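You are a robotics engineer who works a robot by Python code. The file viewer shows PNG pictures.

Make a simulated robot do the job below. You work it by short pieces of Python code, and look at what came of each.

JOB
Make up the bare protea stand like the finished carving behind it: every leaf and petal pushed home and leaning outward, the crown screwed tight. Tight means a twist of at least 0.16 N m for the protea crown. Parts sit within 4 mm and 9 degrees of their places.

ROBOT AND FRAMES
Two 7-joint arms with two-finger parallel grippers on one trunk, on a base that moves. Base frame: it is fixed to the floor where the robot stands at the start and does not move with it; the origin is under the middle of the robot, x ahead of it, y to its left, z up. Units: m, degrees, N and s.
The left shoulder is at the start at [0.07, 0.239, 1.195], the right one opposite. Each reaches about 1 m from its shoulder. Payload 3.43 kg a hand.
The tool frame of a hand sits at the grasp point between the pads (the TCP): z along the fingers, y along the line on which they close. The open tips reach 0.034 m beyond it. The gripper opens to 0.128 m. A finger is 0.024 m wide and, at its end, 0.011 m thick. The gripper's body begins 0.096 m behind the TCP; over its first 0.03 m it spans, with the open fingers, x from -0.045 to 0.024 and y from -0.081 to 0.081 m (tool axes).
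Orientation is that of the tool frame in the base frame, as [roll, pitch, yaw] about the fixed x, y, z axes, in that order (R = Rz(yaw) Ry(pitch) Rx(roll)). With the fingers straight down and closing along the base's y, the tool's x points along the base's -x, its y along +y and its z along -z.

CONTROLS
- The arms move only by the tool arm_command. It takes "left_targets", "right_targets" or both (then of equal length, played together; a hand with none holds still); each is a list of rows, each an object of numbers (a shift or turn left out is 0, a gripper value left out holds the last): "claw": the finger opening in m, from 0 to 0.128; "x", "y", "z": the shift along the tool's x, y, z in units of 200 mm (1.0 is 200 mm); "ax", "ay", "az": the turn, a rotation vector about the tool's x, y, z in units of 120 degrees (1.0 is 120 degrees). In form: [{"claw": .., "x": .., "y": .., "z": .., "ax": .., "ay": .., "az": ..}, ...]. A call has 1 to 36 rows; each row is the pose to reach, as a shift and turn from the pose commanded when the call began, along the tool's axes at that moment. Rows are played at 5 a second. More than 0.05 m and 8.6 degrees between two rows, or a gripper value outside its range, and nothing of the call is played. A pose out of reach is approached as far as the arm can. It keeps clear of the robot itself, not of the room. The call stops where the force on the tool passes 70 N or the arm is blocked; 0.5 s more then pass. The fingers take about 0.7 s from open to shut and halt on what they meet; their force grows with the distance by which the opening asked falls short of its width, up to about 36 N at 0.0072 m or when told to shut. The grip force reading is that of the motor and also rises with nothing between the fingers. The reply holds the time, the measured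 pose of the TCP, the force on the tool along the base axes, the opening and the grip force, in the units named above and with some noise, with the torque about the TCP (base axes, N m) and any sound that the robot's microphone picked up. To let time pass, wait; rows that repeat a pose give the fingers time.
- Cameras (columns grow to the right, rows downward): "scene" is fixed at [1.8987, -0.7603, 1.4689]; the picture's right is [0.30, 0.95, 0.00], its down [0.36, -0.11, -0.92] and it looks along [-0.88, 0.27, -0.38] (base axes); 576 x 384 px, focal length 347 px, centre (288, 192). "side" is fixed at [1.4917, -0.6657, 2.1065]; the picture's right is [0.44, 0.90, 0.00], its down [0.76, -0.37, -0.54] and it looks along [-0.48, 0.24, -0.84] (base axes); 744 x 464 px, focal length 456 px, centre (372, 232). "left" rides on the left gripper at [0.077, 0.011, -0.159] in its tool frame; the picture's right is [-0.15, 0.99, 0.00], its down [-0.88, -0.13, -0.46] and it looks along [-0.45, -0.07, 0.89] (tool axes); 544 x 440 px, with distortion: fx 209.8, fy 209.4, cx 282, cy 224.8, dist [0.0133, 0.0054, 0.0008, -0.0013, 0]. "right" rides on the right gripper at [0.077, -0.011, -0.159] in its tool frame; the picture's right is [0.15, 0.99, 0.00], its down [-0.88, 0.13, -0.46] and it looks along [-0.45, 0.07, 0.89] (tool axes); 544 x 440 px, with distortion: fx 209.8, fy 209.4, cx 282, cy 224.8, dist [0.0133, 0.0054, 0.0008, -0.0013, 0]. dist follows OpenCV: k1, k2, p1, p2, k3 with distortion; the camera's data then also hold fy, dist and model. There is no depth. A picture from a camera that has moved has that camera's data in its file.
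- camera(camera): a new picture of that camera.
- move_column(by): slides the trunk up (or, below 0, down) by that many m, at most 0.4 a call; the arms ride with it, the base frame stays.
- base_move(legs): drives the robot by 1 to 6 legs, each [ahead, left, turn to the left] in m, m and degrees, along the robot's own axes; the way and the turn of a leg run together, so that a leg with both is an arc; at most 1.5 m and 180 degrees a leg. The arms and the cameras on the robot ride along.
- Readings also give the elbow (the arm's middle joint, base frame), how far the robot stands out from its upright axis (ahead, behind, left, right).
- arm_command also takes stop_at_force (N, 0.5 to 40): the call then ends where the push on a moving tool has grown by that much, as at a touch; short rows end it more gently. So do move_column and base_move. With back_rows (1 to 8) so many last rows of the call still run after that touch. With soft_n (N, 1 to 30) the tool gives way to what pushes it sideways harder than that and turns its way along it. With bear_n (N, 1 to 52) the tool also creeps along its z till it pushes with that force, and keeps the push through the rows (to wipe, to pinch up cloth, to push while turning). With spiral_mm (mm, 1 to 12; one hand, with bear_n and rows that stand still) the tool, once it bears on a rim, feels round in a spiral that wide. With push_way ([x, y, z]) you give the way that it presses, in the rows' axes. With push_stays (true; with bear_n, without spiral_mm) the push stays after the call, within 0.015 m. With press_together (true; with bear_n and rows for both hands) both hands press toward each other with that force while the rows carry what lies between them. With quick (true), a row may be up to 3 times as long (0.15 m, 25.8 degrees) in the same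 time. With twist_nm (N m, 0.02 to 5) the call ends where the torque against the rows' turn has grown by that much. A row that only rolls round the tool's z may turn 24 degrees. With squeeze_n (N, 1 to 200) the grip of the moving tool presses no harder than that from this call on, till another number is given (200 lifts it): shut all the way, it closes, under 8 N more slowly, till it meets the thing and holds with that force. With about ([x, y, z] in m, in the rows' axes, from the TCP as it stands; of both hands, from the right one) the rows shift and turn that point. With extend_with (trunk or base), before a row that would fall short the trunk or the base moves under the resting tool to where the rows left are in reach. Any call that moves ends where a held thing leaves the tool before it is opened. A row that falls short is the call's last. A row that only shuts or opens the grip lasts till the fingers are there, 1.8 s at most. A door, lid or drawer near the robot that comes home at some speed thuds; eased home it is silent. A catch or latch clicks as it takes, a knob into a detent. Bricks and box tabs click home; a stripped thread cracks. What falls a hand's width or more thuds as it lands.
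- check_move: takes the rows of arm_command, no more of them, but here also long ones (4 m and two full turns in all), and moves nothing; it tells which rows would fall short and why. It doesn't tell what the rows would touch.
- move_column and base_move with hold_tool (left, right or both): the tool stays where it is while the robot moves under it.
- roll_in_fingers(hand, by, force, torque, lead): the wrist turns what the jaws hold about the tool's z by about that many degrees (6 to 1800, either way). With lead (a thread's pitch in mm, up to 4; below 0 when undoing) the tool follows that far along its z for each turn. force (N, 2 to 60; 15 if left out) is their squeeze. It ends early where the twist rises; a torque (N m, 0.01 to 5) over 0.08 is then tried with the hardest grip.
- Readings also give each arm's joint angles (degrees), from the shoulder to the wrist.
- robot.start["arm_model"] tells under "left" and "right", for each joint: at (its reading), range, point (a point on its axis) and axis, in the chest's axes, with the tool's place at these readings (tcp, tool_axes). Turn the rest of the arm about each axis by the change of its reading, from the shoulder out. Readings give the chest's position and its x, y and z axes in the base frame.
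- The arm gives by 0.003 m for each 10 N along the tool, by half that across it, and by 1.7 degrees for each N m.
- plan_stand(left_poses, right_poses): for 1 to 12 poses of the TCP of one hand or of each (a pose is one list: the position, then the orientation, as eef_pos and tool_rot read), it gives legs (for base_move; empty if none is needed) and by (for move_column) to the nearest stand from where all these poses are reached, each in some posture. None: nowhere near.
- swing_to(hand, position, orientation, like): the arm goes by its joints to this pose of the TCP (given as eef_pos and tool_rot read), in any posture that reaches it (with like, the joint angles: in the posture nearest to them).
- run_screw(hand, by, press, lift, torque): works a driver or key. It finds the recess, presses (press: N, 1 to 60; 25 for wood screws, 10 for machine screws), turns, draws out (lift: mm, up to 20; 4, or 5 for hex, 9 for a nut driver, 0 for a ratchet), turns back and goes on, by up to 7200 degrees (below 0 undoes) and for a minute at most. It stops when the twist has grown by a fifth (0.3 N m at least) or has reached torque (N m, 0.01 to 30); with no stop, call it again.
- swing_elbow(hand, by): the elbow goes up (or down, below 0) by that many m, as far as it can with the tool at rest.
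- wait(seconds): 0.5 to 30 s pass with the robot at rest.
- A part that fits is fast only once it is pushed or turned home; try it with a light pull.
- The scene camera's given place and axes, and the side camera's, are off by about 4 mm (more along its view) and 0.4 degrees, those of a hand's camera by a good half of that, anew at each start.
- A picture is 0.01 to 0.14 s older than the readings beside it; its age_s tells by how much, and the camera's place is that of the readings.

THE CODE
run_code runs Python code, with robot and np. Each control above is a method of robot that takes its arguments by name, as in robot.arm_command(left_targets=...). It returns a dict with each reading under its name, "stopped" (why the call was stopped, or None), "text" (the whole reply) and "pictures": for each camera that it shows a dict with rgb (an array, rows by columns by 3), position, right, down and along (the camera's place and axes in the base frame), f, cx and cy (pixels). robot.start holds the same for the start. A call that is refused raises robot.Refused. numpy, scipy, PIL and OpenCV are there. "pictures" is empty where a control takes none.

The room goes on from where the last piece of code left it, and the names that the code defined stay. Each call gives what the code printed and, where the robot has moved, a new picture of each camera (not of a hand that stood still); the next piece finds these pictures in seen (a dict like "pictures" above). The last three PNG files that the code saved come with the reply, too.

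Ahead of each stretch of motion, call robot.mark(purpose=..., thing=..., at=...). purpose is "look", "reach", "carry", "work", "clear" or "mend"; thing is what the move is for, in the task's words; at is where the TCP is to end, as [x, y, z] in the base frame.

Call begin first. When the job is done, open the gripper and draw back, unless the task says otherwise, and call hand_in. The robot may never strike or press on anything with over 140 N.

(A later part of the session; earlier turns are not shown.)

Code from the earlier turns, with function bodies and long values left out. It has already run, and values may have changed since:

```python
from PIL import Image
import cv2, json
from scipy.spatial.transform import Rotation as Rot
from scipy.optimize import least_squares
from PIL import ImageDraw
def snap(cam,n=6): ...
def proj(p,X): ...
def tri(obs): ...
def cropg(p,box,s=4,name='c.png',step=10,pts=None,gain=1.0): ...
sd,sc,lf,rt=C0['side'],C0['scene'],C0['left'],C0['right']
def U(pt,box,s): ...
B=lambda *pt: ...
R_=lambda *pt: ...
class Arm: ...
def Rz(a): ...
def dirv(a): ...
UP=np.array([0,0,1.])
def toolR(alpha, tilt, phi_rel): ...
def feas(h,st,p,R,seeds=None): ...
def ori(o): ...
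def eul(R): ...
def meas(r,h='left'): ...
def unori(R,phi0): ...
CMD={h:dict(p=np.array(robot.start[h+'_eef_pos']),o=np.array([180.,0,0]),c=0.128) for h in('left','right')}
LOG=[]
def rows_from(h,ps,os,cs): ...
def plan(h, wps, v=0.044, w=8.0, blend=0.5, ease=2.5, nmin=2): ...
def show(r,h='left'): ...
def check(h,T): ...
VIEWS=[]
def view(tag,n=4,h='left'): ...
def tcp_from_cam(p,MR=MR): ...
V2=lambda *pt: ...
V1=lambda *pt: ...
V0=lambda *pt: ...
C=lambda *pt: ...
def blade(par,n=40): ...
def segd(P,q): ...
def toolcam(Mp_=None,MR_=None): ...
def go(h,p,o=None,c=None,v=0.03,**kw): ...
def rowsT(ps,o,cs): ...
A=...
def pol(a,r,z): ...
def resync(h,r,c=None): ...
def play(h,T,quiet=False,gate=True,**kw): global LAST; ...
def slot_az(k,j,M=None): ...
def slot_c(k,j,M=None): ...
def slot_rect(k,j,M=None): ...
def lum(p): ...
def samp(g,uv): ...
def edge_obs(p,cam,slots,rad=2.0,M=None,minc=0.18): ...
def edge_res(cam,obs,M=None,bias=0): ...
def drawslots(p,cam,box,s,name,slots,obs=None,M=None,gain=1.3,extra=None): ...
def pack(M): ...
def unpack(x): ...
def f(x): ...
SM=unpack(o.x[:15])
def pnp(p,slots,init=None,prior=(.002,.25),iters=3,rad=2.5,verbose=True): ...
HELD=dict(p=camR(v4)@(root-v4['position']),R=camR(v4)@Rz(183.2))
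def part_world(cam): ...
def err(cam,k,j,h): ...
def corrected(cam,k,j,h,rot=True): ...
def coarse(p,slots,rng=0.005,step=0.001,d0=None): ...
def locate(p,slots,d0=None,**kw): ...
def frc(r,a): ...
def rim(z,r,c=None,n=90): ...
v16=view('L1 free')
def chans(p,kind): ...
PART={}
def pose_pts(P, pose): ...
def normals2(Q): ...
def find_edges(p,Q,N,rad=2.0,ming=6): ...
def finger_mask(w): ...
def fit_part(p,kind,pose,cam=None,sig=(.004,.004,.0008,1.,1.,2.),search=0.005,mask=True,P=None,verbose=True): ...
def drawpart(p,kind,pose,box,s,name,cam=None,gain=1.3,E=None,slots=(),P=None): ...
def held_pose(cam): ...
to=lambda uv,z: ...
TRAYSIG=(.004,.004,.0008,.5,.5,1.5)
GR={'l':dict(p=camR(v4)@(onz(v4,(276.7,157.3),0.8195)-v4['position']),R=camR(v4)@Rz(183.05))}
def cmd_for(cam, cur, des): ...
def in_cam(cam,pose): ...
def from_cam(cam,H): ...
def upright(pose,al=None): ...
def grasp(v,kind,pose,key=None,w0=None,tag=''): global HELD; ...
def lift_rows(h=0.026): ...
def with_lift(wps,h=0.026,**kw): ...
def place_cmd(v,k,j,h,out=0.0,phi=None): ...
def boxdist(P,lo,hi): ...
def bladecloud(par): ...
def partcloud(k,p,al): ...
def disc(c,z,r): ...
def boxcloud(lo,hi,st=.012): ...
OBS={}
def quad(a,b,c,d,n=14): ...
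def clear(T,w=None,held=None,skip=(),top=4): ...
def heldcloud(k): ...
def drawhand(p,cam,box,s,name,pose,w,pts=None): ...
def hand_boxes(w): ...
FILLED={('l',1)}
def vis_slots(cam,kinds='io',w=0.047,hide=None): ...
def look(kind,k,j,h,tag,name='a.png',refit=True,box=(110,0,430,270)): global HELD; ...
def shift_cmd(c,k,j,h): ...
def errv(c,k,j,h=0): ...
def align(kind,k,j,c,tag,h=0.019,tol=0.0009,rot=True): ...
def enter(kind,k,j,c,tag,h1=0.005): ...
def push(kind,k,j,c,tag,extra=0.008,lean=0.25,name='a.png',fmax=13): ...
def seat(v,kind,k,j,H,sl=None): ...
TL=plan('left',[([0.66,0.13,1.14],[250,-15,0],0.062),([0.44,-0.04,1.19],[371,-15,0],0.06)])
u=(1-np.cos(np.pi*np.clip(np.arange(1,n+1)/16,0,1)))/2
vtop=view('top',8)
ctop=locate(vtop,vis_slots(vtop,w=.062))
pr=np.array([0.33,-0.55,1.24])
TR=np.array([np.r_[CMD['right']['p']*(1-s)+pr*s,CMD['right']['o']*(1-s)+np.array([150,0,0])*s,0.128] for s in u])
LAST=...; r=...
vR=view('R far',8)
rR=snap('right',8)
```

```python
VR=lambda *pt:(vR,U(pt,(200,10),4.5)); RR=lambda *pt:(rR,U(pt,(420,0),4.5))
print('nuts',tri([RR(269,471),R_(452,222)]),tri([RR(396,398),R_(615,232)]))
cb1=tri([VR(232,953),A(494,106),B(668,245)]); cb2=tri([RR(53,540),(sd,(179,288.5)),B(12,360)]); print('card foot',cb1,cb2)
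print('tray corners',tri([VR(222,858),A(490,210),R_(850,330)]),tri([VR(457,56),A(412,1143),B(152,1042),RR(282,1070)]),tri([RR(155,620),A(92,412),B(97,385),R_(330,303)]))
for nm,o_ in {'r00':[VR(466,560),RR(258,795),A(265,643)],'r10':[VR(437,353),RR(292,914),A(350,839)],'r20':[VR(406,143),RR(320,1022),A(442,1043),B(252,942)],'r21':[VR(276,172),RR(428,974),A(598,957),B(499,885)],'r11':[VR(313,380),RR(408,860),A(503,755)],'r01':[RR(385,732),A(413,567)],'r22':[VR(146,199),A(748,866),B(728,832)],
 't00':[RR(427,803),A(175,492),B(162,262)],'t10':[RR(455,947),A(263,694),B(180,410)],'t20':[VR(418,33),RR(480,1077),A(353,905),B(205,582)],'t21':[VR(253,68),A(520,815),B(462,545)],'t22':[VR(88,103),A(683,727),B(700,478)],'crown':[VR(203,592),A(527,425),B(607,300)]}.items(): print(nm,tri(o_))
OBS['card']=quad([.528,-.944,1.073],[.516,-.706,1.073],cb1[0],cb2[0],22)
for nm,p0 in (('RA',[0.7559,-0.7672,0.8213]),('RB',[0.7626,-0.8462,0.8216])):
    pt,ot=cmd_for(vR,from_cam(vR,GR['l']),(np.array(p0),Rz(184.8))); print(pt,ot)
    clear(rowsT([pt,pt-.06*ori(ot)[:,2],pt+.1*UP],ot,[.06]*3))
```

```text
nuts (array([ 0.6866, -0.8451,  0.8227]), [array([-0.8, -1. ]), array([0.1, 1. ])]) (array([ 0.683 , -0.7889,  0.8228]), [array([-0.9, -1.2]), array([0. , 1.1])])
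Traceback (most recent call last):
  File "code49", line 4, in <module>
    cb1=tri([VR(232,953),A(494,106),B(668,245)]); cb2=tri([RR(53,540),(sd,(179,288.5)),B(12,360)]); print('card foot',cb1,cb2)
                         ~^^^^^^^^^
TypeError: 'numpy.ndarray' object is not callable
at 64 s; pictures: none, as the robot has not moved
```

```python
SA=lambda *pt:(sd,U(pt,(180,240),7)); SB=lambda *pt:(sc,U(pt,(145,205),10))
def tr(o_): X,e=tri(o_); return X,round(float(np.abs(e).max()),1)
cb1=tr([VR(232,953),SA(494,106),SB(668,245)]); cb2=tr([RR(53,540),(sd,(179,288.5)),SB(12,360)]); print('card foot',cb1,cb2)
print('tray corners',tr([VR(222,858),SA(490,210),R_(850,330)]),tr([VR(457,56),SA(412,1143),SB(152,1042),RR(282,1070)]),tr([RR(155,620),SA(92,412),SB(97,385),R_(330,303)]))
for nm,o_ in {'r00':[VR(466,560),RR(258,795),SA(265,643)],'r10':[VR(437,353),RR(292,914),SA(350,839)],'r20':[VR(406,143),RR(320,1022),SA(442,1043),SB(252,942)],'r21':[VR(276,172),RR(428,974),SA(598,957),SB(499,885)],'r11':[VR(313,380),RR(408,860),SA(503,755)],'r01':[RR(385,732),SA(413,567)],'r22':[VR(146,199),SA(748,866),SB(728,832)],
 't00':[RR(427,803),SA(175,492),SB(162,262)],'t10':[RR(455,947),SA(263,694),SB(180,410)],'t20':[VR(418,33),RR(480,1077),SA(353,905),SB(205,582)],'t21':[VR(253,68),SA(520,815),SB(462,545)],'t22':[VR(88,103),SA(683,727),SB(700,478)],'crown':[VR(203,592),SA(527,425),SB(607,300)]}.items(): print(nm,tr(o_))
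OBS['card']=quad([.528,-.944,1.073],[.516,-.706,1.073],cb1[0],cb2[0],22)
for nm,p0 in (('RA',[0.7559,-0.7672,0.8213]),('RB',[0.7626,-0.8462,0.8216])):
    pt,ot=cmd_for(vR,from_cam(vR,GR['l']),(np.array(p0),Rz(184.8))); print(pt,ot)
    clear(rowsT([pt,pt-.06*ori(ot)[:,2],pt+.1*UP],ot,[.06]*3))
```

```text
card foot (array([ 0.6604, -0.7026,  0.8136]), 3.6) (array([ 0.672 , -0.9379,  0.8097]), 1.1)
tray corners (array([ 0.716 , -0.7156,  0.8197]), 1.5) (array([ 1.0908, -0.8738,  0.8246]), 1.5) (array([ 0.7318, -0.9041,  0.8235]), 2.3)
r00 (array([ 0.87  , -0.8658,  0.823 ]), 0.9)
r10 (array([ 0.9668, -0.8571,  0.824 ]), 0.8)
r20 (array([ 1.0593, -0.849 ,  0.8261]), 1.2)
r21 (array([ 1.0544, -0.7835,  0.8251]), 1.8)
r11 (array([ 0.9612, -0.7918,  0.8236]), 0.7)
r01 (array([ 0.8662, -0.7999,  0.8242]), 0.5)
r22 (array([ 1.0486, -0.717 ,  0.8275]), 0.1)
t00 (array([ 0.8449, -0.8656,  0.9296]), 2.5)
t10 (array([ 0.9397, -0.8574,  0.9289]), 1.8)
t20 (array([ 1.0353, -0.8497,  0.9304]), 2.0)
t21 (array([ 1.0312, -0.7827,  0.9294]), 1.5)
t22 (array([ 1.0256, -0.7166,  0.9329]), 1.9)
crown (array([ 0.8546, -0.7319,  0.8956]), 1.9)
[ 0.6975 -0.7722  0.892 ] [364.9161 -14.7712  -0.6275]
clearance mm [('card/body', 46), ('card/finger', 46), ('card/wrist', 60), ('card/camera', 123)]
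[ 0.7042 -0.8512  0.8923] [364.9161 -14.7712  -0.6275]
clearance mm [('card/body', 49), ('card/finger', 49), ('card/wrist', 63), ('card/camera', 126)]
at 64 s; pictures: none, as the robot has not moved
```

```python
def hover_for(v,key,p0,al,back=0.06,phi=None):
    pt,ot=cmd_for(v,from_cam(v,GR[key]),(np.array(p0),Rz(al)))
    if phi is not None: ot[0]=phi+(ot[0]-phi+180)%360-180
    return pt,ot,pt-back*ori(ot)[:,2]
pA=np.array([0.7559,-0.7672,0.8213]); pB=np.array([0.7626,-0.8462,0.8216])
pt,ot,ph_=hover_for(vR,'l',pA,184.8)
T=plan('left',[(ph_+.07*UP,ot,.06),(ph_,None,None)]); r=play('left',T); v=view('RA hover')
pose=fit_part(v,'l',(pA,Rz(184.8)),sig=TRAYSIG); vRA=v
drawpart(v,'l',pose,(130,0,400,250),4,'a.png')
if v['pfit'][2]<0.25 and v['pfit'][3]>55:
    q=grasp(v,'l',pose,tag='RA'); drawpart(q,'l',from_cam(q,HELD),(220,130,340,270),5,'b.png')
```

```text
t 66.8 stop: None | p [0.6834, -0.7738, 0.9498] o [365.33 -15.1   -0.2 ] F [-0.4, 0.2, 0.0] T [-0.01, 0.0, -0.04] w 0.0606 g 0.1 
   q [94.8, 0.2, -124.5, 129.3, -118.3, 73.6, 149.3] elbow [0.8228, -0.5695, 1.3528]
    ["left joints allow a turn about the tool's z of: [140.0, -50.0]"]
part 67 of 72 med 0.15 d [ 0.24 -0.11 -1.27  0.2  -0.22  0.17]
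grasp at [ 0.6963 -0.7736  0.8934] [364.9 -14.9  -0.7]
t 69.2 stop: None | p [0.6983, -0.7749, 0.895] o [365.18 -15.2   -0.59] F [-0.2, 1.7, 0.0] T [0.06, 0.04, 0.06] w 0.0473 g 35.5 
   q [84.9, 3.6, -123.5, 123.3, -124.3, 77.7, 142.7] elbow [0.8217, -0.5438, 1.2782]
    ["left joints allow a turn about the tool's z of: [330.0, -60.0]"]
part 48 of 72 med 0.14 d [ 1.17 -1.24 -0.73 -0.29 -0.59  1.53]
at 69 s; pictures: scene, left, side, a.png, b.png
```

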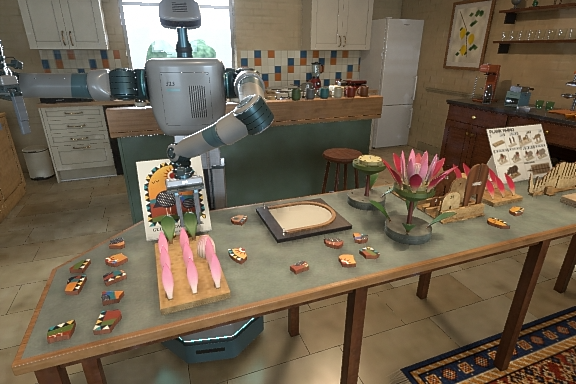

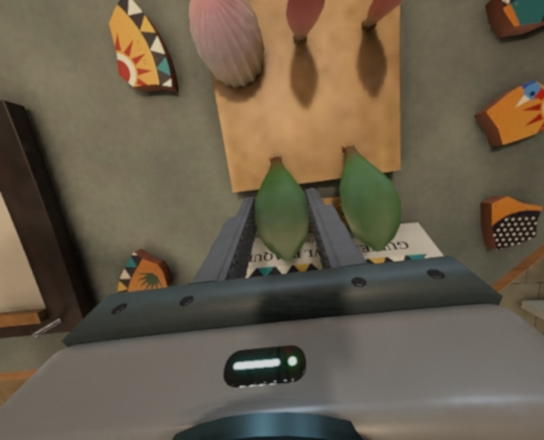

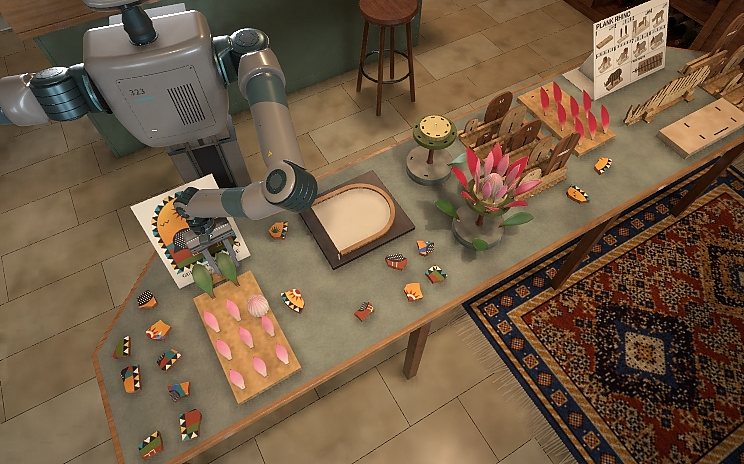

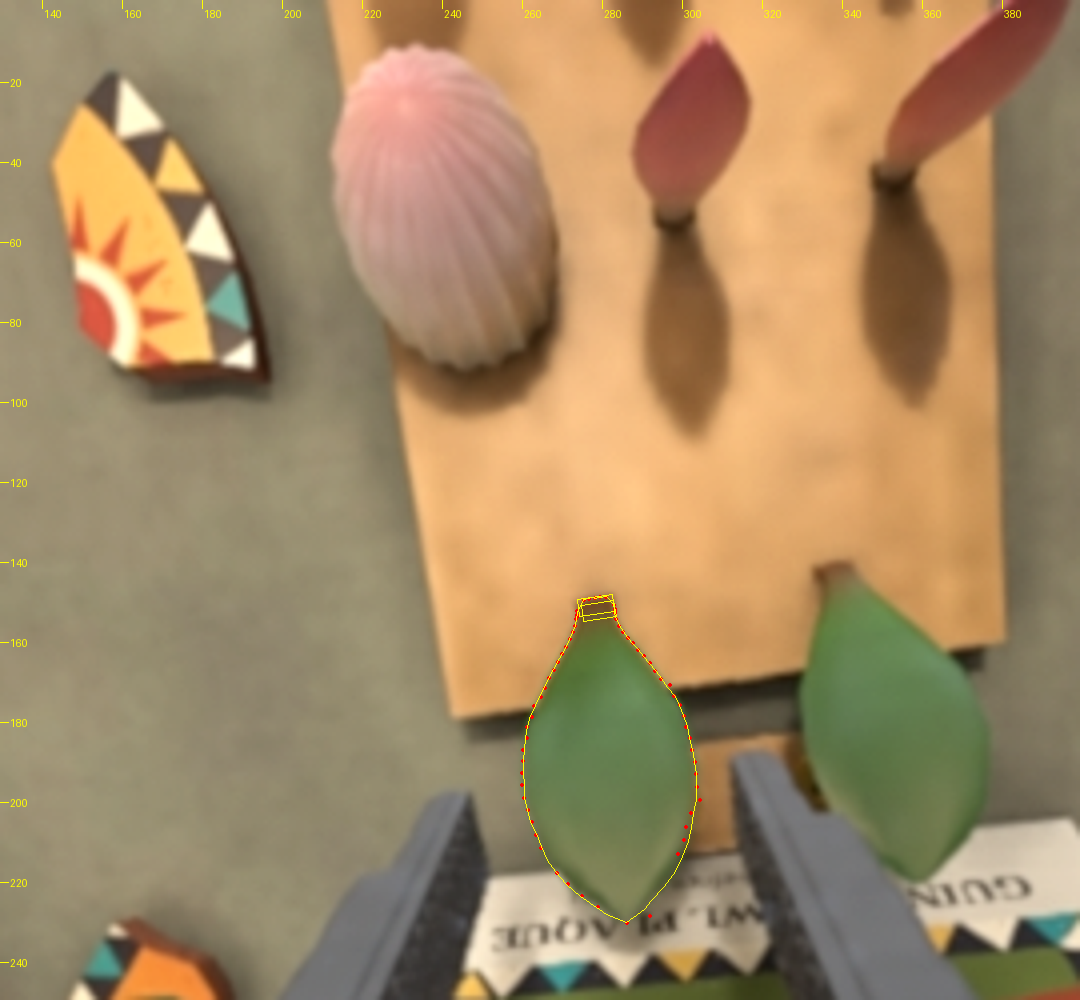

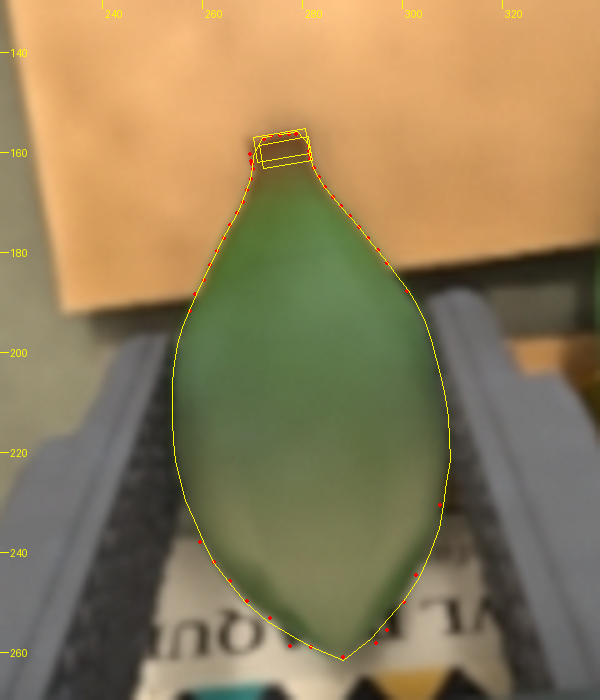

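```python
def carry_leaf(q,j,phi,mids):
    a=slot_az('l',j); pt,ot=place_cmd(q,'l',j,0.028,0.0,phi=phi)
    robot.mark(purpose='carry',thing='leaf',at=list(pt-0.028*UP))
    T=with_lift(mids+[(pt+.045*dirv(a)+.06*UP,ot,0),(pt+.02*dirv(a)+.025*UP,None,0),(pt,None,0)])
    print(len(T)); assert clear(np.r_[T,rowsT([pt-.03*UP],ot,[0])],w=.047,held=heldcloud('l'),skip=('stand',))>0.012
    assert clear(T,w=.047,held=heldcloud('l'))>0.008
    r=play('left',T); return look('l','l',j,0.028,'leaf over',refit=False)
v,c=carry_leaf(q,3,498,[([0.715,-0.73,1.0],[366,-15,0],0),([0.74,-0.42,1.03],[425,-15,0],0)])
```

```text
27
clearance mm [('model/body', 12), ('model/wrist', 39), ('card/part', 45), ('card/body', 47)]
clearance mm [('model/body', 12), ('stand/part', 17), ('model/wrist', 39), ('card/part', 45)]
t 75.8 stop: None | p [0.6834, -0.0695, 0.9349] o [497.03 -15.    -0.2 ] F [0.1, -1.1, -0.5] T [0.01, 0.0, 0.0] w 0.0473 g 35.4 
   q [95.9, 98.2, -122.4, 104.4, -104.8, 78.1, 155.2] elbow [0.4271, -0.063, 1.3124]
    ["left joints allow a turn about the tool's z of: [320.0, -10.0]"]
pnp 82 pts rms 0.28 med 0.14 bias 0.02 d [ 0.59 -3.92  0.39  0.25  0.1  -0.13]
part 50 of 72 med 0.24 d [-0.06 -0.08 -1.06 -0.03 -0.31 -0.26]
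to go (radial,tangential,up) mm [-0.66  2.23  4.6 ] turn [0.01 0.37 0.17]
at 76 s; pictures: scene, left, side, a.png
```

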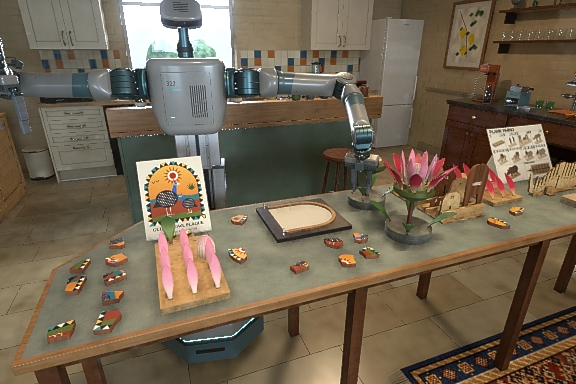

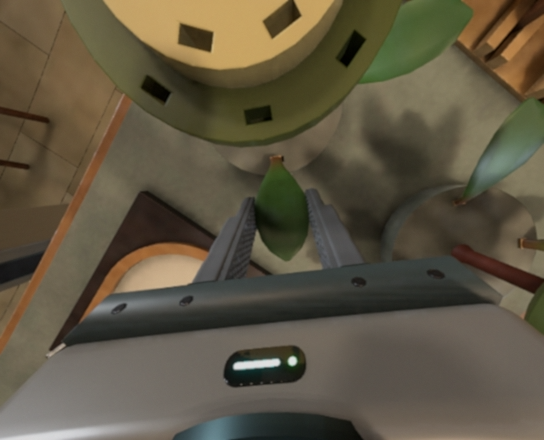

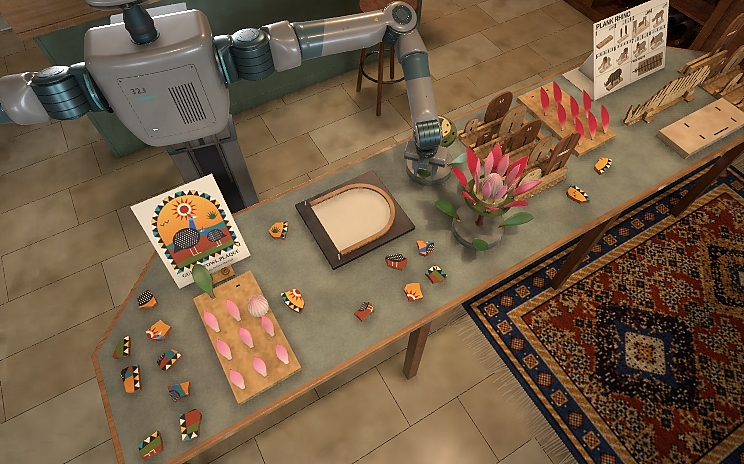

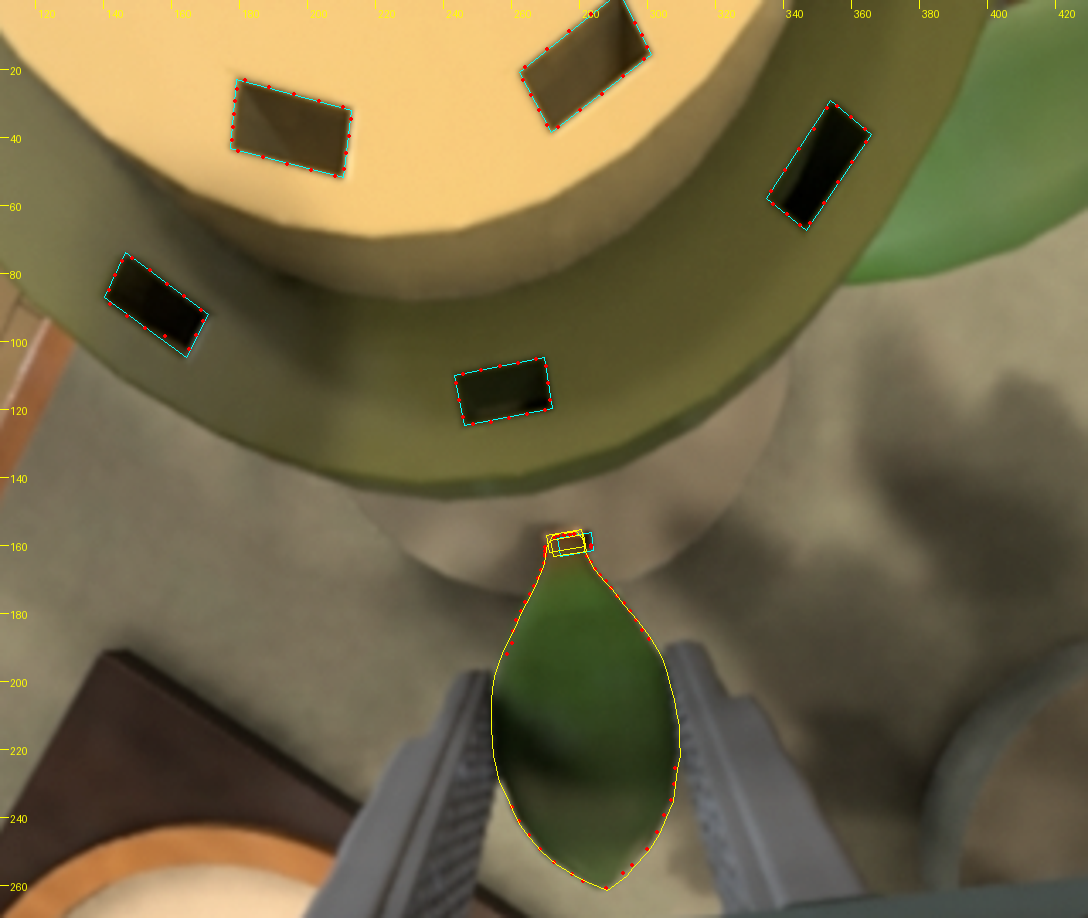

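```python
def release(k,j,w,tag,back=0.005,lean=0.5):
    a=slot_az(k,j); p=CMD['left']['p']; up=UP+lean*dirv(a)
    robot.mark(purpose='clear',thing={'l':'leaf','o':'red petal','i':'pink petal'}[k],at=list(p+0.08*UP))
    r=play('left',rowsT([p+.6*back*up,p+back*up],CMD['left']['o'],[w,w]),quiet=True,gate=False)
    FILLED.add((k,j)); OBS[f'{k}{j}']=partcloud(k,slot_c(k,j),a); resync('left',r); return r
def fit_leaf(j,c):
    robot.mark(purpose='work',thing='leaf',at=list(CMD['left']['p']-0.028*UP))
    v,c=align('l','l',j,c,'leaf'); r,v,c=enter('l','l',j,c,'leaf')
    if -errv(c,'l',j)[2]>0.009: print('NOT IN'); return False
    r,v,c=push('l','l',j,c,'leaf',extra=0.008,lean=0.5,fmax=20,name=None); sl=[('o',(2*j+i)%8) for i in range(3)]; seat(v,'l','l',j,None,sl)
    if r['left_force'][2]>8 and errv(c,'l',j)[2]>0:
        r=release('l',j,0.062,'leaf',back=.007); v=view('leaf free'); seat(v,'l','l',j,None,sl); show(r); return True
    return False
ok=fit_leaf(3,c); print(ok)
```

```text
pnp 81 pts rms 0.27 med 0.17 bias 0.05 d [ 0.17 -5.35 -0.76  0.42  0.15  0.03]
part 50 of 72 med 0.16 d [-0.23 -0.15 -0.67 -0.07 -0.36 -0.24]
to go (radial,tangential,up) mm [-0.73 -1.1   0.53] turn [-0.03  0.29  0.21]
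enter: stopped in row 5 (left hand): the force on the tool changed by as much as was asked; the commanded pose now lies on the row's line, as far along as the tool got F(rad,tan,up) [ 0.3 -0.   0. ] T [ 0.05 -0.1  -0.03]
pnp 54 pts rms 0.28 med 0.16 bias 0.01 d [ 0.84 -2.09 -0.64  0.15  0.07  0.  ]
part 49 of 72 med 0.2 d [-2.53 -0.09  1.61 -0.06  1.3  -0.21]
to go (radial,tangential,up) mm [-2.94  0.19 -8.57] turn [0.24 0.26 0.18]
push: stopped in row 7 (left hand): the force on the tool changed by as much as was asked; the commanded pose now lies on the row's line, as far along as the tool got w 0.0473 F(rad,tan,up) [2.7 0.4 3.2] T [ 0.02 -0.11  0.09]
["stopped in row 7 (left hand): the force on the tool changed by as much as was asked; the commanded pose now lies on the row's line, as far along as the tool got"]
pnp 38 pts rms 0.25 med 0.17 bias 0.05 d [ 0.57 -1.7  -0.42  0.02  0.15  0.05]
part 36 of 72 med 0.25 d [-0.66  0.24 -0.07 -0.01  0.61 -0.02]
to go (radial,tangential,up) mm [-6.84 -1.21 -2.12] turn [ 0.02  0.98 -0.01]
leaf seat [ 0.4  -0.66  6.01] [-3.34  4.13 -1.91] widest [59.7  0.9 63.8] 0.24
False
at 80 s; pictures: scene, left, side
```

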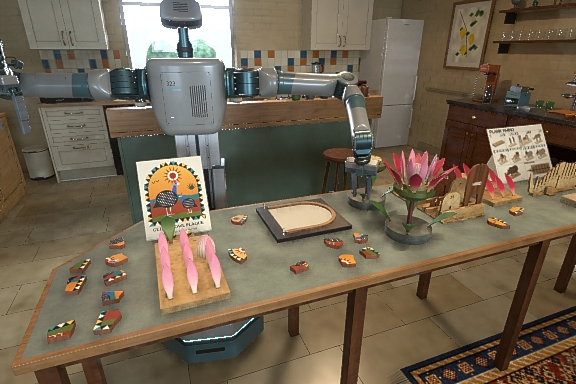

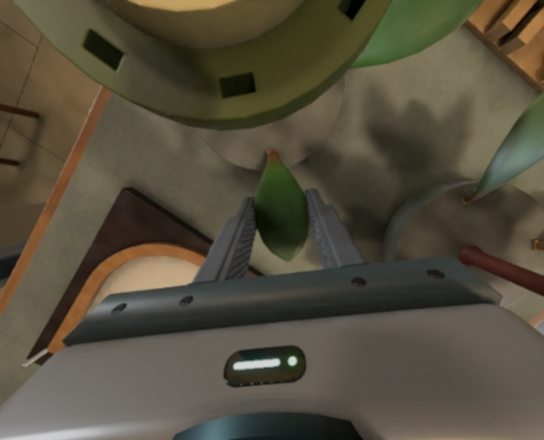

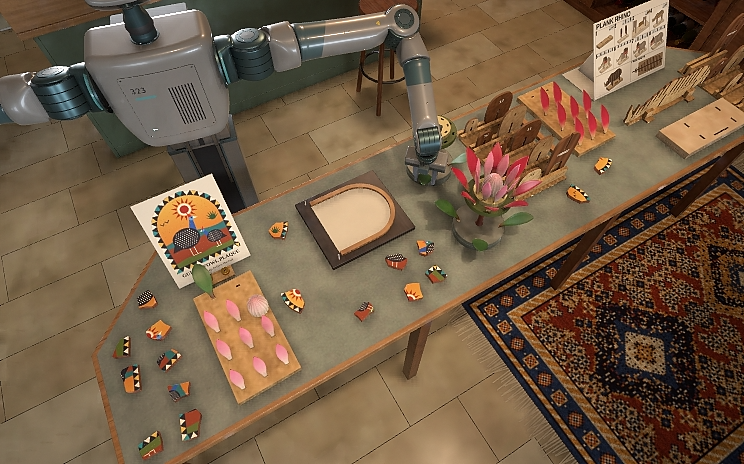

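```python
vs=VIEWS[-3:]; ims=[]
for q_ in vs:
    c_=q_['fit']; ims.append(cropg(q_,(252,135,300,183),8,'t.png',step=10,gain=1.7,pts=proj(c_,slot_rect('l',3))))
im=Image.new('RGB',(384*3,384)); [im.paste(i_,(384*n,0)) for n,i_ in enumerate(ims)]; im.save('a.png')
for r_ in LOG[-3:]: show(r_)
s1=snap('scene',8); s2=snap('side',8)
cropg(s1,(338,160,398,215),16,'b.png'); cropg(s2,(400,135,460,195),14,'c.png',pts=proj(sd,np.array([slot_c('l',3)])))
```

```text
t 76.5 stop: None | p [0.686, -0.0663, 0.9289] o [497.03 -15.1   -0.2 ] F [-0.1, -0.6, 0.5] T [0.01, 0.03, 0.0] w 0.0473 g 35.8 
   q [95.5, 97.5, -122.9, 103.4, -104.5, 77.1, 155.0] elbow [0.4332, -0.0571, 1.3134]
    ["left joints allow a turn about the tool's z of: [320.0, -10.0]"]
t 78.1 stop: stopped in row 5 (left hand): the force on the tool changed by as much as was asked; the commanded pose now lies on the row's line, as far along as the tool got | p [0.6865, -0.0686, 0.9198] o [497.04 -15.2   -0.29] F [0.2, -0.2, 0.0] T [-0.03, -0.11, -0.03] w 0.0473 g 36.7 
   q [94.2, 96.4, -123.7, 102.8, -104.4, 75.3, 155.8] elbow [0.4391, -0.0607, 1.3134]
    ["left joints allow a turn about the tool's z of: [320.0, -10.0]", "stopped in row 5 (left hand): the force on the tool changed by as much as was asked; the commanded pose now lies on the row's line, as far along as the tool got"]
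t 80.1 stop: stopped in row 7 (left hand): the force on the tool changed by as much as was asked; the commanded pose now lies on the row's line, as far along as the tool got | p [0.6897, -0.0706, 0.9146] o [497.17 -14.7    0.2 ] F [2.3, -1.5, 3.2] T [-0.06, -0.1, 0.09] w 0.0473 g 36.0 
   q [93.1, 95.7, -123.8, 102.3, -104.4, 73.3, 156.3] elbow [0.4459, -0.0628, 1.3137]
    ["left joints allow a turn about the tool's z of: [320.0, -10.0]", "stopped in row 7 (left hand): the force on the tool changed by as much as was asked; the commanded pose now lies on the row's line, as far along as the tool got"]
at 80 s; pictures: a.png, b.png, c.png
```

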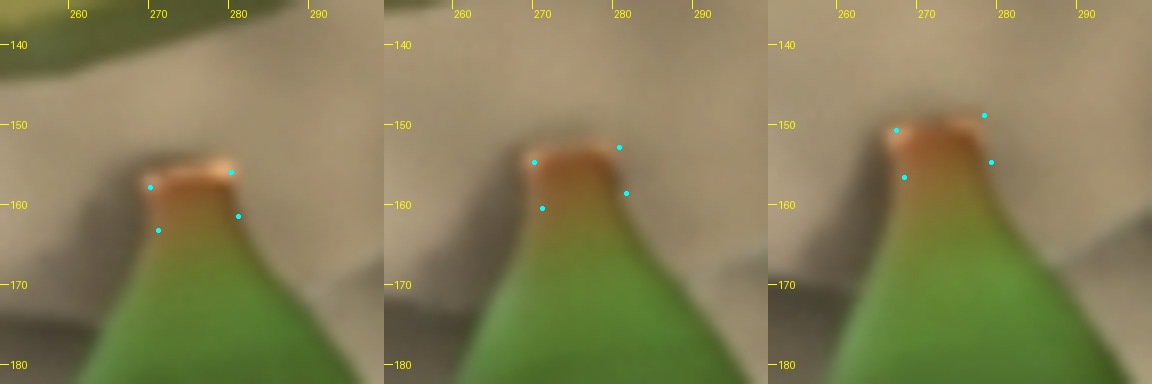

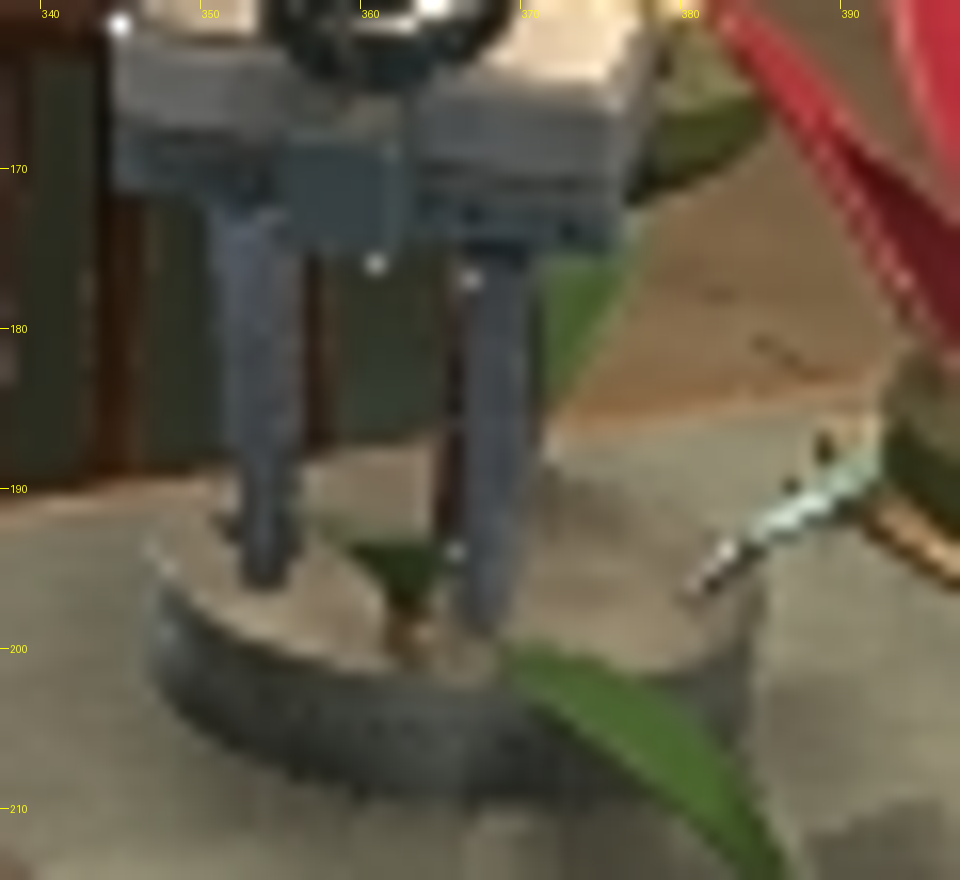

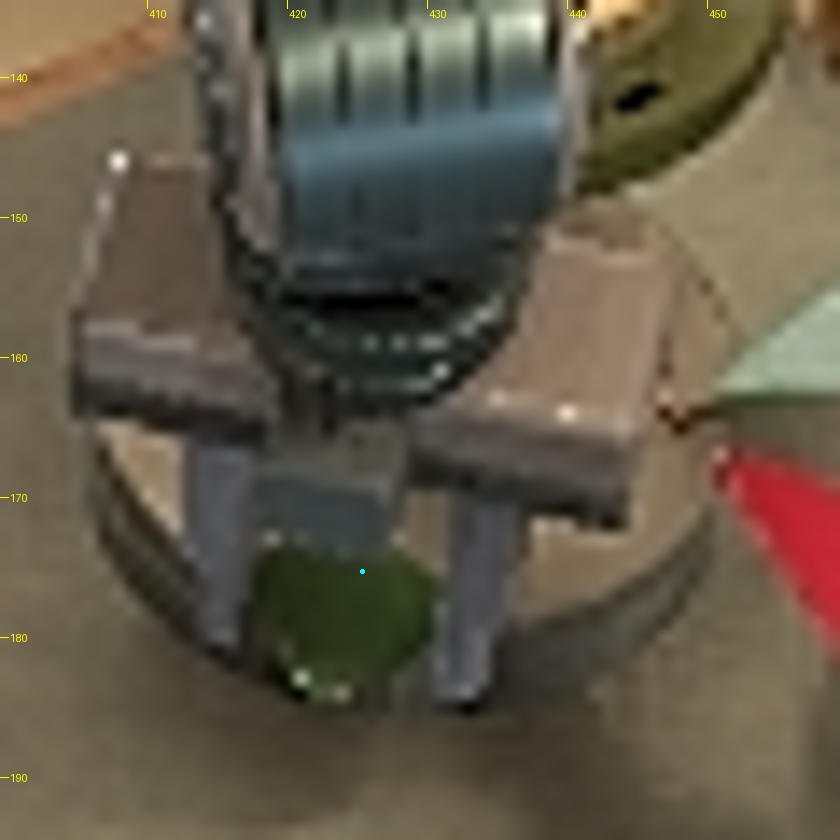

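```python
a=slot_az('l',3); p0=CMD['left']['p']
robot.mark(purpose='mend',thing='leaf',at=list(p0+.018*UP+.008*dirv(a)))
r=play('left',rowsT([p0+.004*UP,p0+.010*UP,p0+.016*UP+.003*dirv(a),p0+.018*UP+.009*dirv(a)],CMD['left']['o'],[0]*4)); 
v=view('mend',8); c=locate(v,vis_slots(v,w=v['w']))
GP={'l':np.array([.055,0,.062])}
def refit_held(v,c,kind,sig=(.0006,.0004,.0006,3,4,3),key=None):
    g=GP[kind]; p,R=from_cam(c,HELD); best=None
    for pitch in (0,2,4,6,8):
        ps=fit_part(v,kind,(p+R@g,R@Rot.from_euler('y',pitch,degrees=True).as_matrix()),cam=c,search=0,sig=sig,P=PART[key or kind]-g,verbose=False); _,E,m,n=v['pfit']
        sc_=n/(m+.15)
        if best is None or sc_>best[0]: best=(sc_,ps,v['pfit'])
    ps=best[1]; v['pfit']=best[2]; new=(ps[0]-ps[1]@g,ps[1])
    print('pivot',np.degrees(Rot.from_matrix(R.T@ps[1]).as_rotvec()).round(2),'slip',(R.T@(ps[0]-p-R@g)*1e3).round(2),best[2][2:]); return new
ps=refit_held(v,c,'l')
drawpart(v,'l',ps,(230,120,330,270),7,'a.png',cam=c,slots=[('l',3)],gain=1.6)
cropg(v,(252,128,300,176),18,'b.png',step=5,gain=1.7,pts=proj(c,slot_rect('l',3)))
s1=snap('scene',8); cropg(s1,(345,175,385,210),20,'c.png')
```

```text
t 81.3 stop: None | p [0.6961, -0.0751, 0.9276] o [496.99 -14.9    0.1 ] F [0.1, 0.2, -0.9] T [-0.04, 0.01, -0.02] w 0.0473 g 36.0 
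   q [93.6, 95.7, -121.7, 103.4, -104.2, 76.4, 156.7] elbow [0.4497, -0.0605, 1.3163]
    ["left joints allow a turn about the tool's z of: [320.0, -10.0]"]
pnp 44 pts rms 0.23 med 0.16 bias -0.01 d [ 0.91 -2.59 -0.65  0.03  0.04  0.05]
pivot [-1.86  6.38  0.23] slip [ 0.82 -0.16 -1.16] (np.float64(0.14736033810204238), np.int64(52))
at 81 s; pictures: scene, left, side, a.png, b.png, c.png
```

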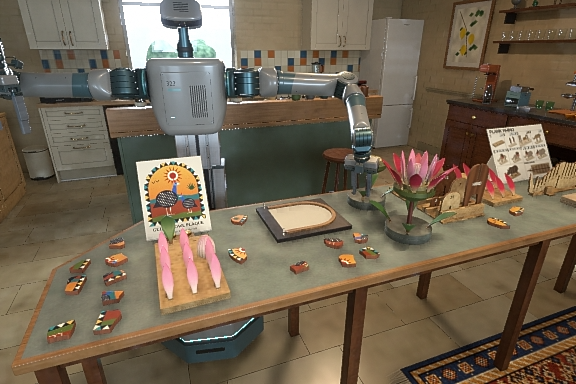

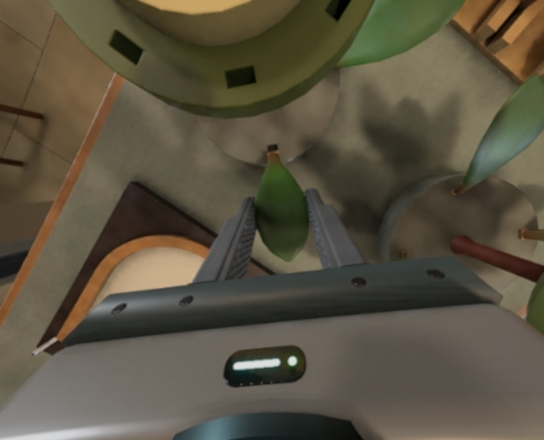

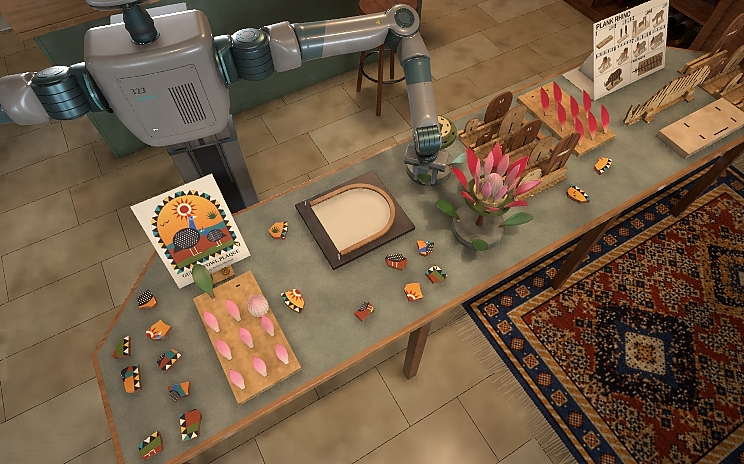

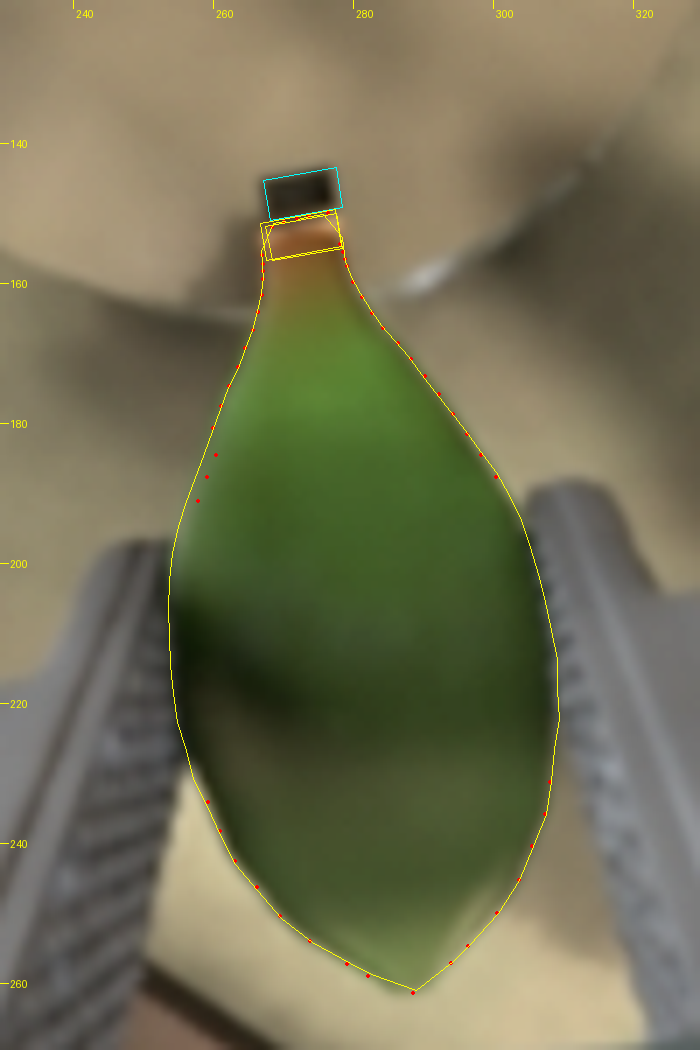

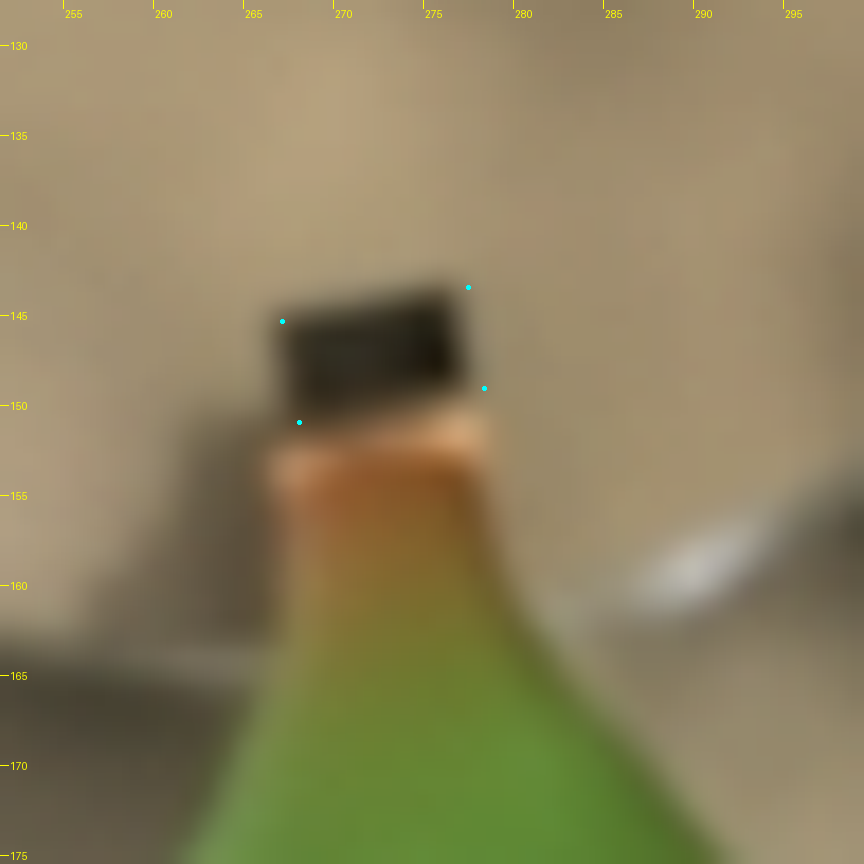

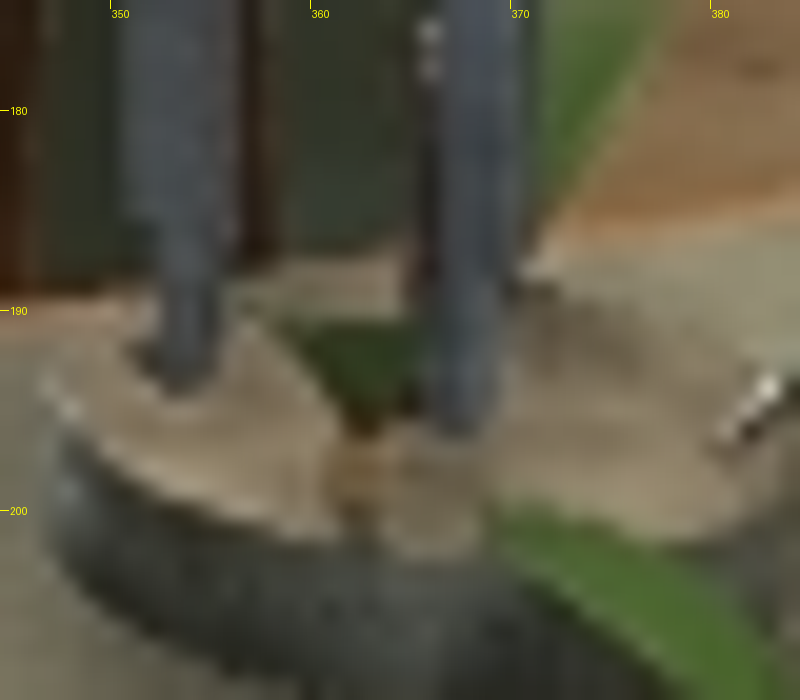

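```python
vm,cm,psm=v,c,ps
vL2=[q_ for q_ in VIEWS if q_['tag']=='L2 free'][0]
def rectify(p,cam,org,al,z,size=.016,px=384,gain=1.7):
    g=np.linspace(-size,size,px); Tn,Rd=np.meshgrid(g,g); X=np.r_[org[:2],z]+Rd[...,None]*dirv(al)+Tn[...,None]*dirv(al+90)
    uv=proj(cam,X.reshape(-1,3)).reshape(px,px,2).astype(np.float32); a=cv2.remap(p['rgb'],uv[...,0],uv[...,1],cv2.INTER_CUBIC)
    im=Image.fromarray(np.clip(a*gain,0,255).astype(np.uint8)); d=ImageDraw.Draw(im); k=px/2/size
    d.rectangle([px/2-.00625*k,px/2-.0032*k,px/2+.00625*k,px/2+.0032*k],outline='cyan'); return im
def sheet(ims,name,cols=3):
    w,h=ims[0].size; im=Image.new('RGB',(w*cols,h*((len(ims)+cols-1)//cols)))
    for n,i_ in enumerate(ims): im.paste(i_,(w*(n%cols),h*(n//cols)))
    im.save(name)
def rect_held(p,cam,H,dz=0,**kw):
    P_,R_=from_cam(cam,H); return rectify(p,cam,P_,np.degrees(np.arctan2(R_[1,0],R_[0,0])),P_[2]+dz,**kw)
vsh=[q_ for q_ in VIEWS if q_['tag']=='RA shut'][0]; vov=[q_ for q_ in VIEWS if q_['tag']=='leaf over'][0]
sheet([rectify(v16,v16['fit'],slot_c('l',1),slot_az('l',1),.837,gain=2.2),rectify(vL2,vL2['fit'],slot_c('l',0),slot_az('l',0),.837),rectify(vm,cm,slot_c('l',3),slot_az('l',3),.837),
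 rect_held(vsh,vsh,HELD,gain=1.2),rect_held(vov,vov['fit'],HELD),rect_held(vm,cm,in_cam(cm,psm))],'a.png')
```

```text
at 81 s; pictures: a.png
```

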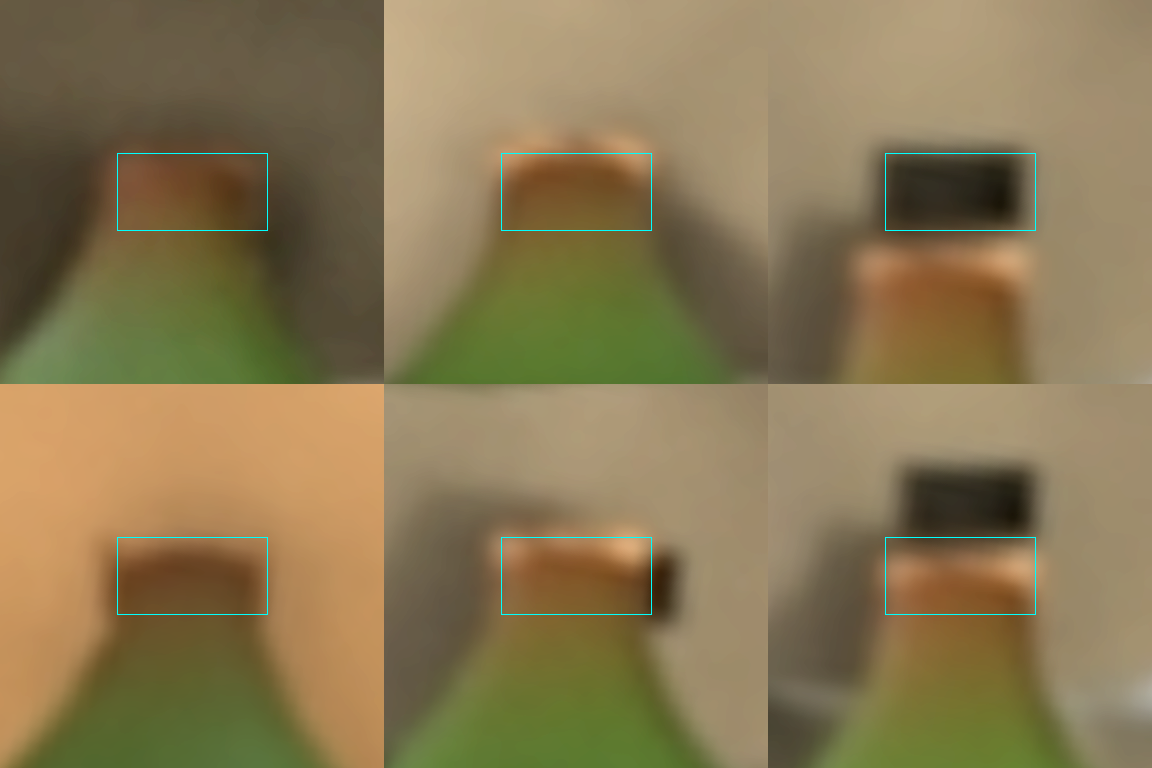

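```python
al_m=np.degrees(np.arctan2(psm[1][1,0],psm[1][0,0])); Sobs=proj(cm,psm[0]+(-.0032+.0013)*dirv(al_m)+.00015*dirv(al_m+90))[0]
Sp=np.array([-.0038,-.0005,0]); g=GP['l']; p,R=from_cam(cm,HELD)
Pn=PART['l'][3:-2]; Q=proj(cm,pose_pts(Pn,psm)); N=normals2(Q); d=find_edges(vm,Q,N,2.0); ok=~np.isnan(d)&(samp(finger_mask(.047).astype(float),Q)<.3); E=Q[ok]+d[ok,None]*N[ok]
def mk(x):
    Rn=R@Rot.from_rotvec(np.radians(x[3:6])).as_matrix(); return p+R@(g+x[:3])-Rn@g,Rn
o=least_squares(lambda x:np.r_[((proj(cm,pose_pts(Pn[ok],mk(x)))-E)*N[ok]).sum(1)/.5,(proj(cm,pose_pts(Sp[None],mk(x)))[0]-Sobs)/.15,x/[.0005,.0003,.0005,3,6,3]],np.r_[0,0,0,-1,5,0],loss='soft_l1',x_scale=[1e-3]*3+[1]*3)
print(Sobs,(o.x*[1e3,1e3,1e3,1,1,1]).round(2))
# move the leaf's anchor to the tang's true middle
ANC=np.array([.0007,-.0005,0]); PART['l']=PART['l']-ANC; GP['l']=GP['l']-ANC
GR['l']=dict(p=GR['l']['p']+GR['l']['R']@ANC,R=GR['l']['R'])
ps=mk(o.x); HELD=in_cam(cm,(ps[0]+ps[1]@ANC,ps[1]))
_slot_c=slot_c
BIAS={'l':np.array([-.0003,-.0006,0]),'o':np.zeros(3),'i':np.zeros(3)}
def aim(k,j): return slot_c(k,j)+Rz(slot_az(k,j))@BIAS[k]
def shift_cmd(c,k,j,h):
    p,R=from_cam(c,HELD); return CMD['left']['p']+aim(k,j)+h*UP-p
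def errv(c,k,j,h=0):
    p,R=from_cam(c,HELD); return Rz(slot_az(k,j)).T@(aim(k,j)+h*UP-p)
def err(cam,k,j,h):
    p,R=from_cam(cam,HELD); Rs=Rz(slot_az(k,j)); rv=np.degrees(Rot.from_matrix(Rs@R.T).as_rotvec())
    print('  to go (rad,tan,up) mm',(errv(cam,k,j,h)*1e3).round(2),'turn',(Rs.T@rv).round(2))
err(cm,'l',3,0.02)
pt,ot=cmd_for(cm,from_cam(cm,HELD),(aim('l',3)+.02*UP,Rz(a))); print(pt,ot)
T=plan('left',[(pt,ot,0)],v=.008,w=3,ease=1); print(len(T)); clear(np.r_[T,rowsT([pt-.025*UP],ot,[0])],w=.047)
```

```text
[272.3499 151.2512] [ 0.11 -0.08 -0.06 -1.91  4.09  0.28]
  to go (rad,tan,up) mm [-11.98   0.15  -1.17] turn [ 1.77 -3.44 -0.08]
[ 0.6828 -0.0674  0.9351] [497.3409 -11.2953   2.0589]
4
clearance mm [('model/body', 28), ('model/wrist', 41), ('stand/body', 41), ('stand/finger', 45)]
at 81 s; pictures: none, as the robot has not moved
```

```python
r=play('left',T,quiet=True); v,c=look('l','l',3,0.02,'mend over',name=None,refit=False)
if np.linalg.norm(errv(c,'l',3)[:2])>0.0007:
    pt=shift_cmd(c,'l',3,0.017); r=play('left',rowsT([pt+.0015*UP,pt],CMD['left']['o'],[0,0]),quiet=True); v,c=look('l','l',3,0.017,'mend over',name=None,refit=False)
def enter(kind,k,j,c,tag,h1=0.005,f=2.5,name=None):
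    a=slot_az(k,j); e=errv(c,k,j); h0=-e[2]; top=shift_cmd(c,k,j,h0); o=CMD['left']['o']; n=int(np.ceil((h0-h1)/.003))
    r=play('left',rowsT([top-.001*UP]+[top-(h0-h1)*(i+1)/n*UP for i in range(n)],o,[0]*(n+1)),stop_at_force=f,quiet=True); print('enter:',(r['stopped'] or '')[:18],end=' '); frc(r,a)
    v,c=look(kind,k,j,0,tag,name=name,refit=False); return r,v,c
r,v,c=enter('l','l',3,c,'mend in',name='a.png')
```

```text
pnp 90 pts rms 0.26 med 0.18 bias 0.02 d [ 0.39 -3.61 -1.5   0.32  0.27 -0.05]
part 51 of 72 med 0.17 d [-2.2   0.19  1.12  0.03  3.24 -0.26]
  to go (rad,tan,up) mm [ 0.33  0.8  -0.1 ] turn [ 0.03 -0.04  0.01]
pnp 91 pts rms 0.28 med 0.16 bias 0.02 d [ 0.51 -3.25 -0.64  0.41  0.33 -0.08]
part 43 of 72 med 0.19 d [-0.26 -0.17  0.16 -0.08  0.01 -0.08]
  to go (rad,tan,up) mm [ 0.53 -0.9  -0.48] turn [ 0.12 -0.09 -0.04]
enter:  F(rad,tan,up) [ 0.6 -0.2  0.9] T [-0.08 -0.03  0.06]
pnp 67 pts rms 0.28 med 0.2 bias -0.07 d [ 0.56 -2.28 -1.07  0.07 -0.07 -0.02]
part 47 of 72 med 0.25 d [ 0.32 -0.11 -0.01 -0.01 -0.56  0.01]
  to go (rad,tan,up) mm [-1.24 -0.16 -5.18] turn [ 0.12  0.21 -0.13]
at 85 s; pictures: scene, left, side, a.png
```

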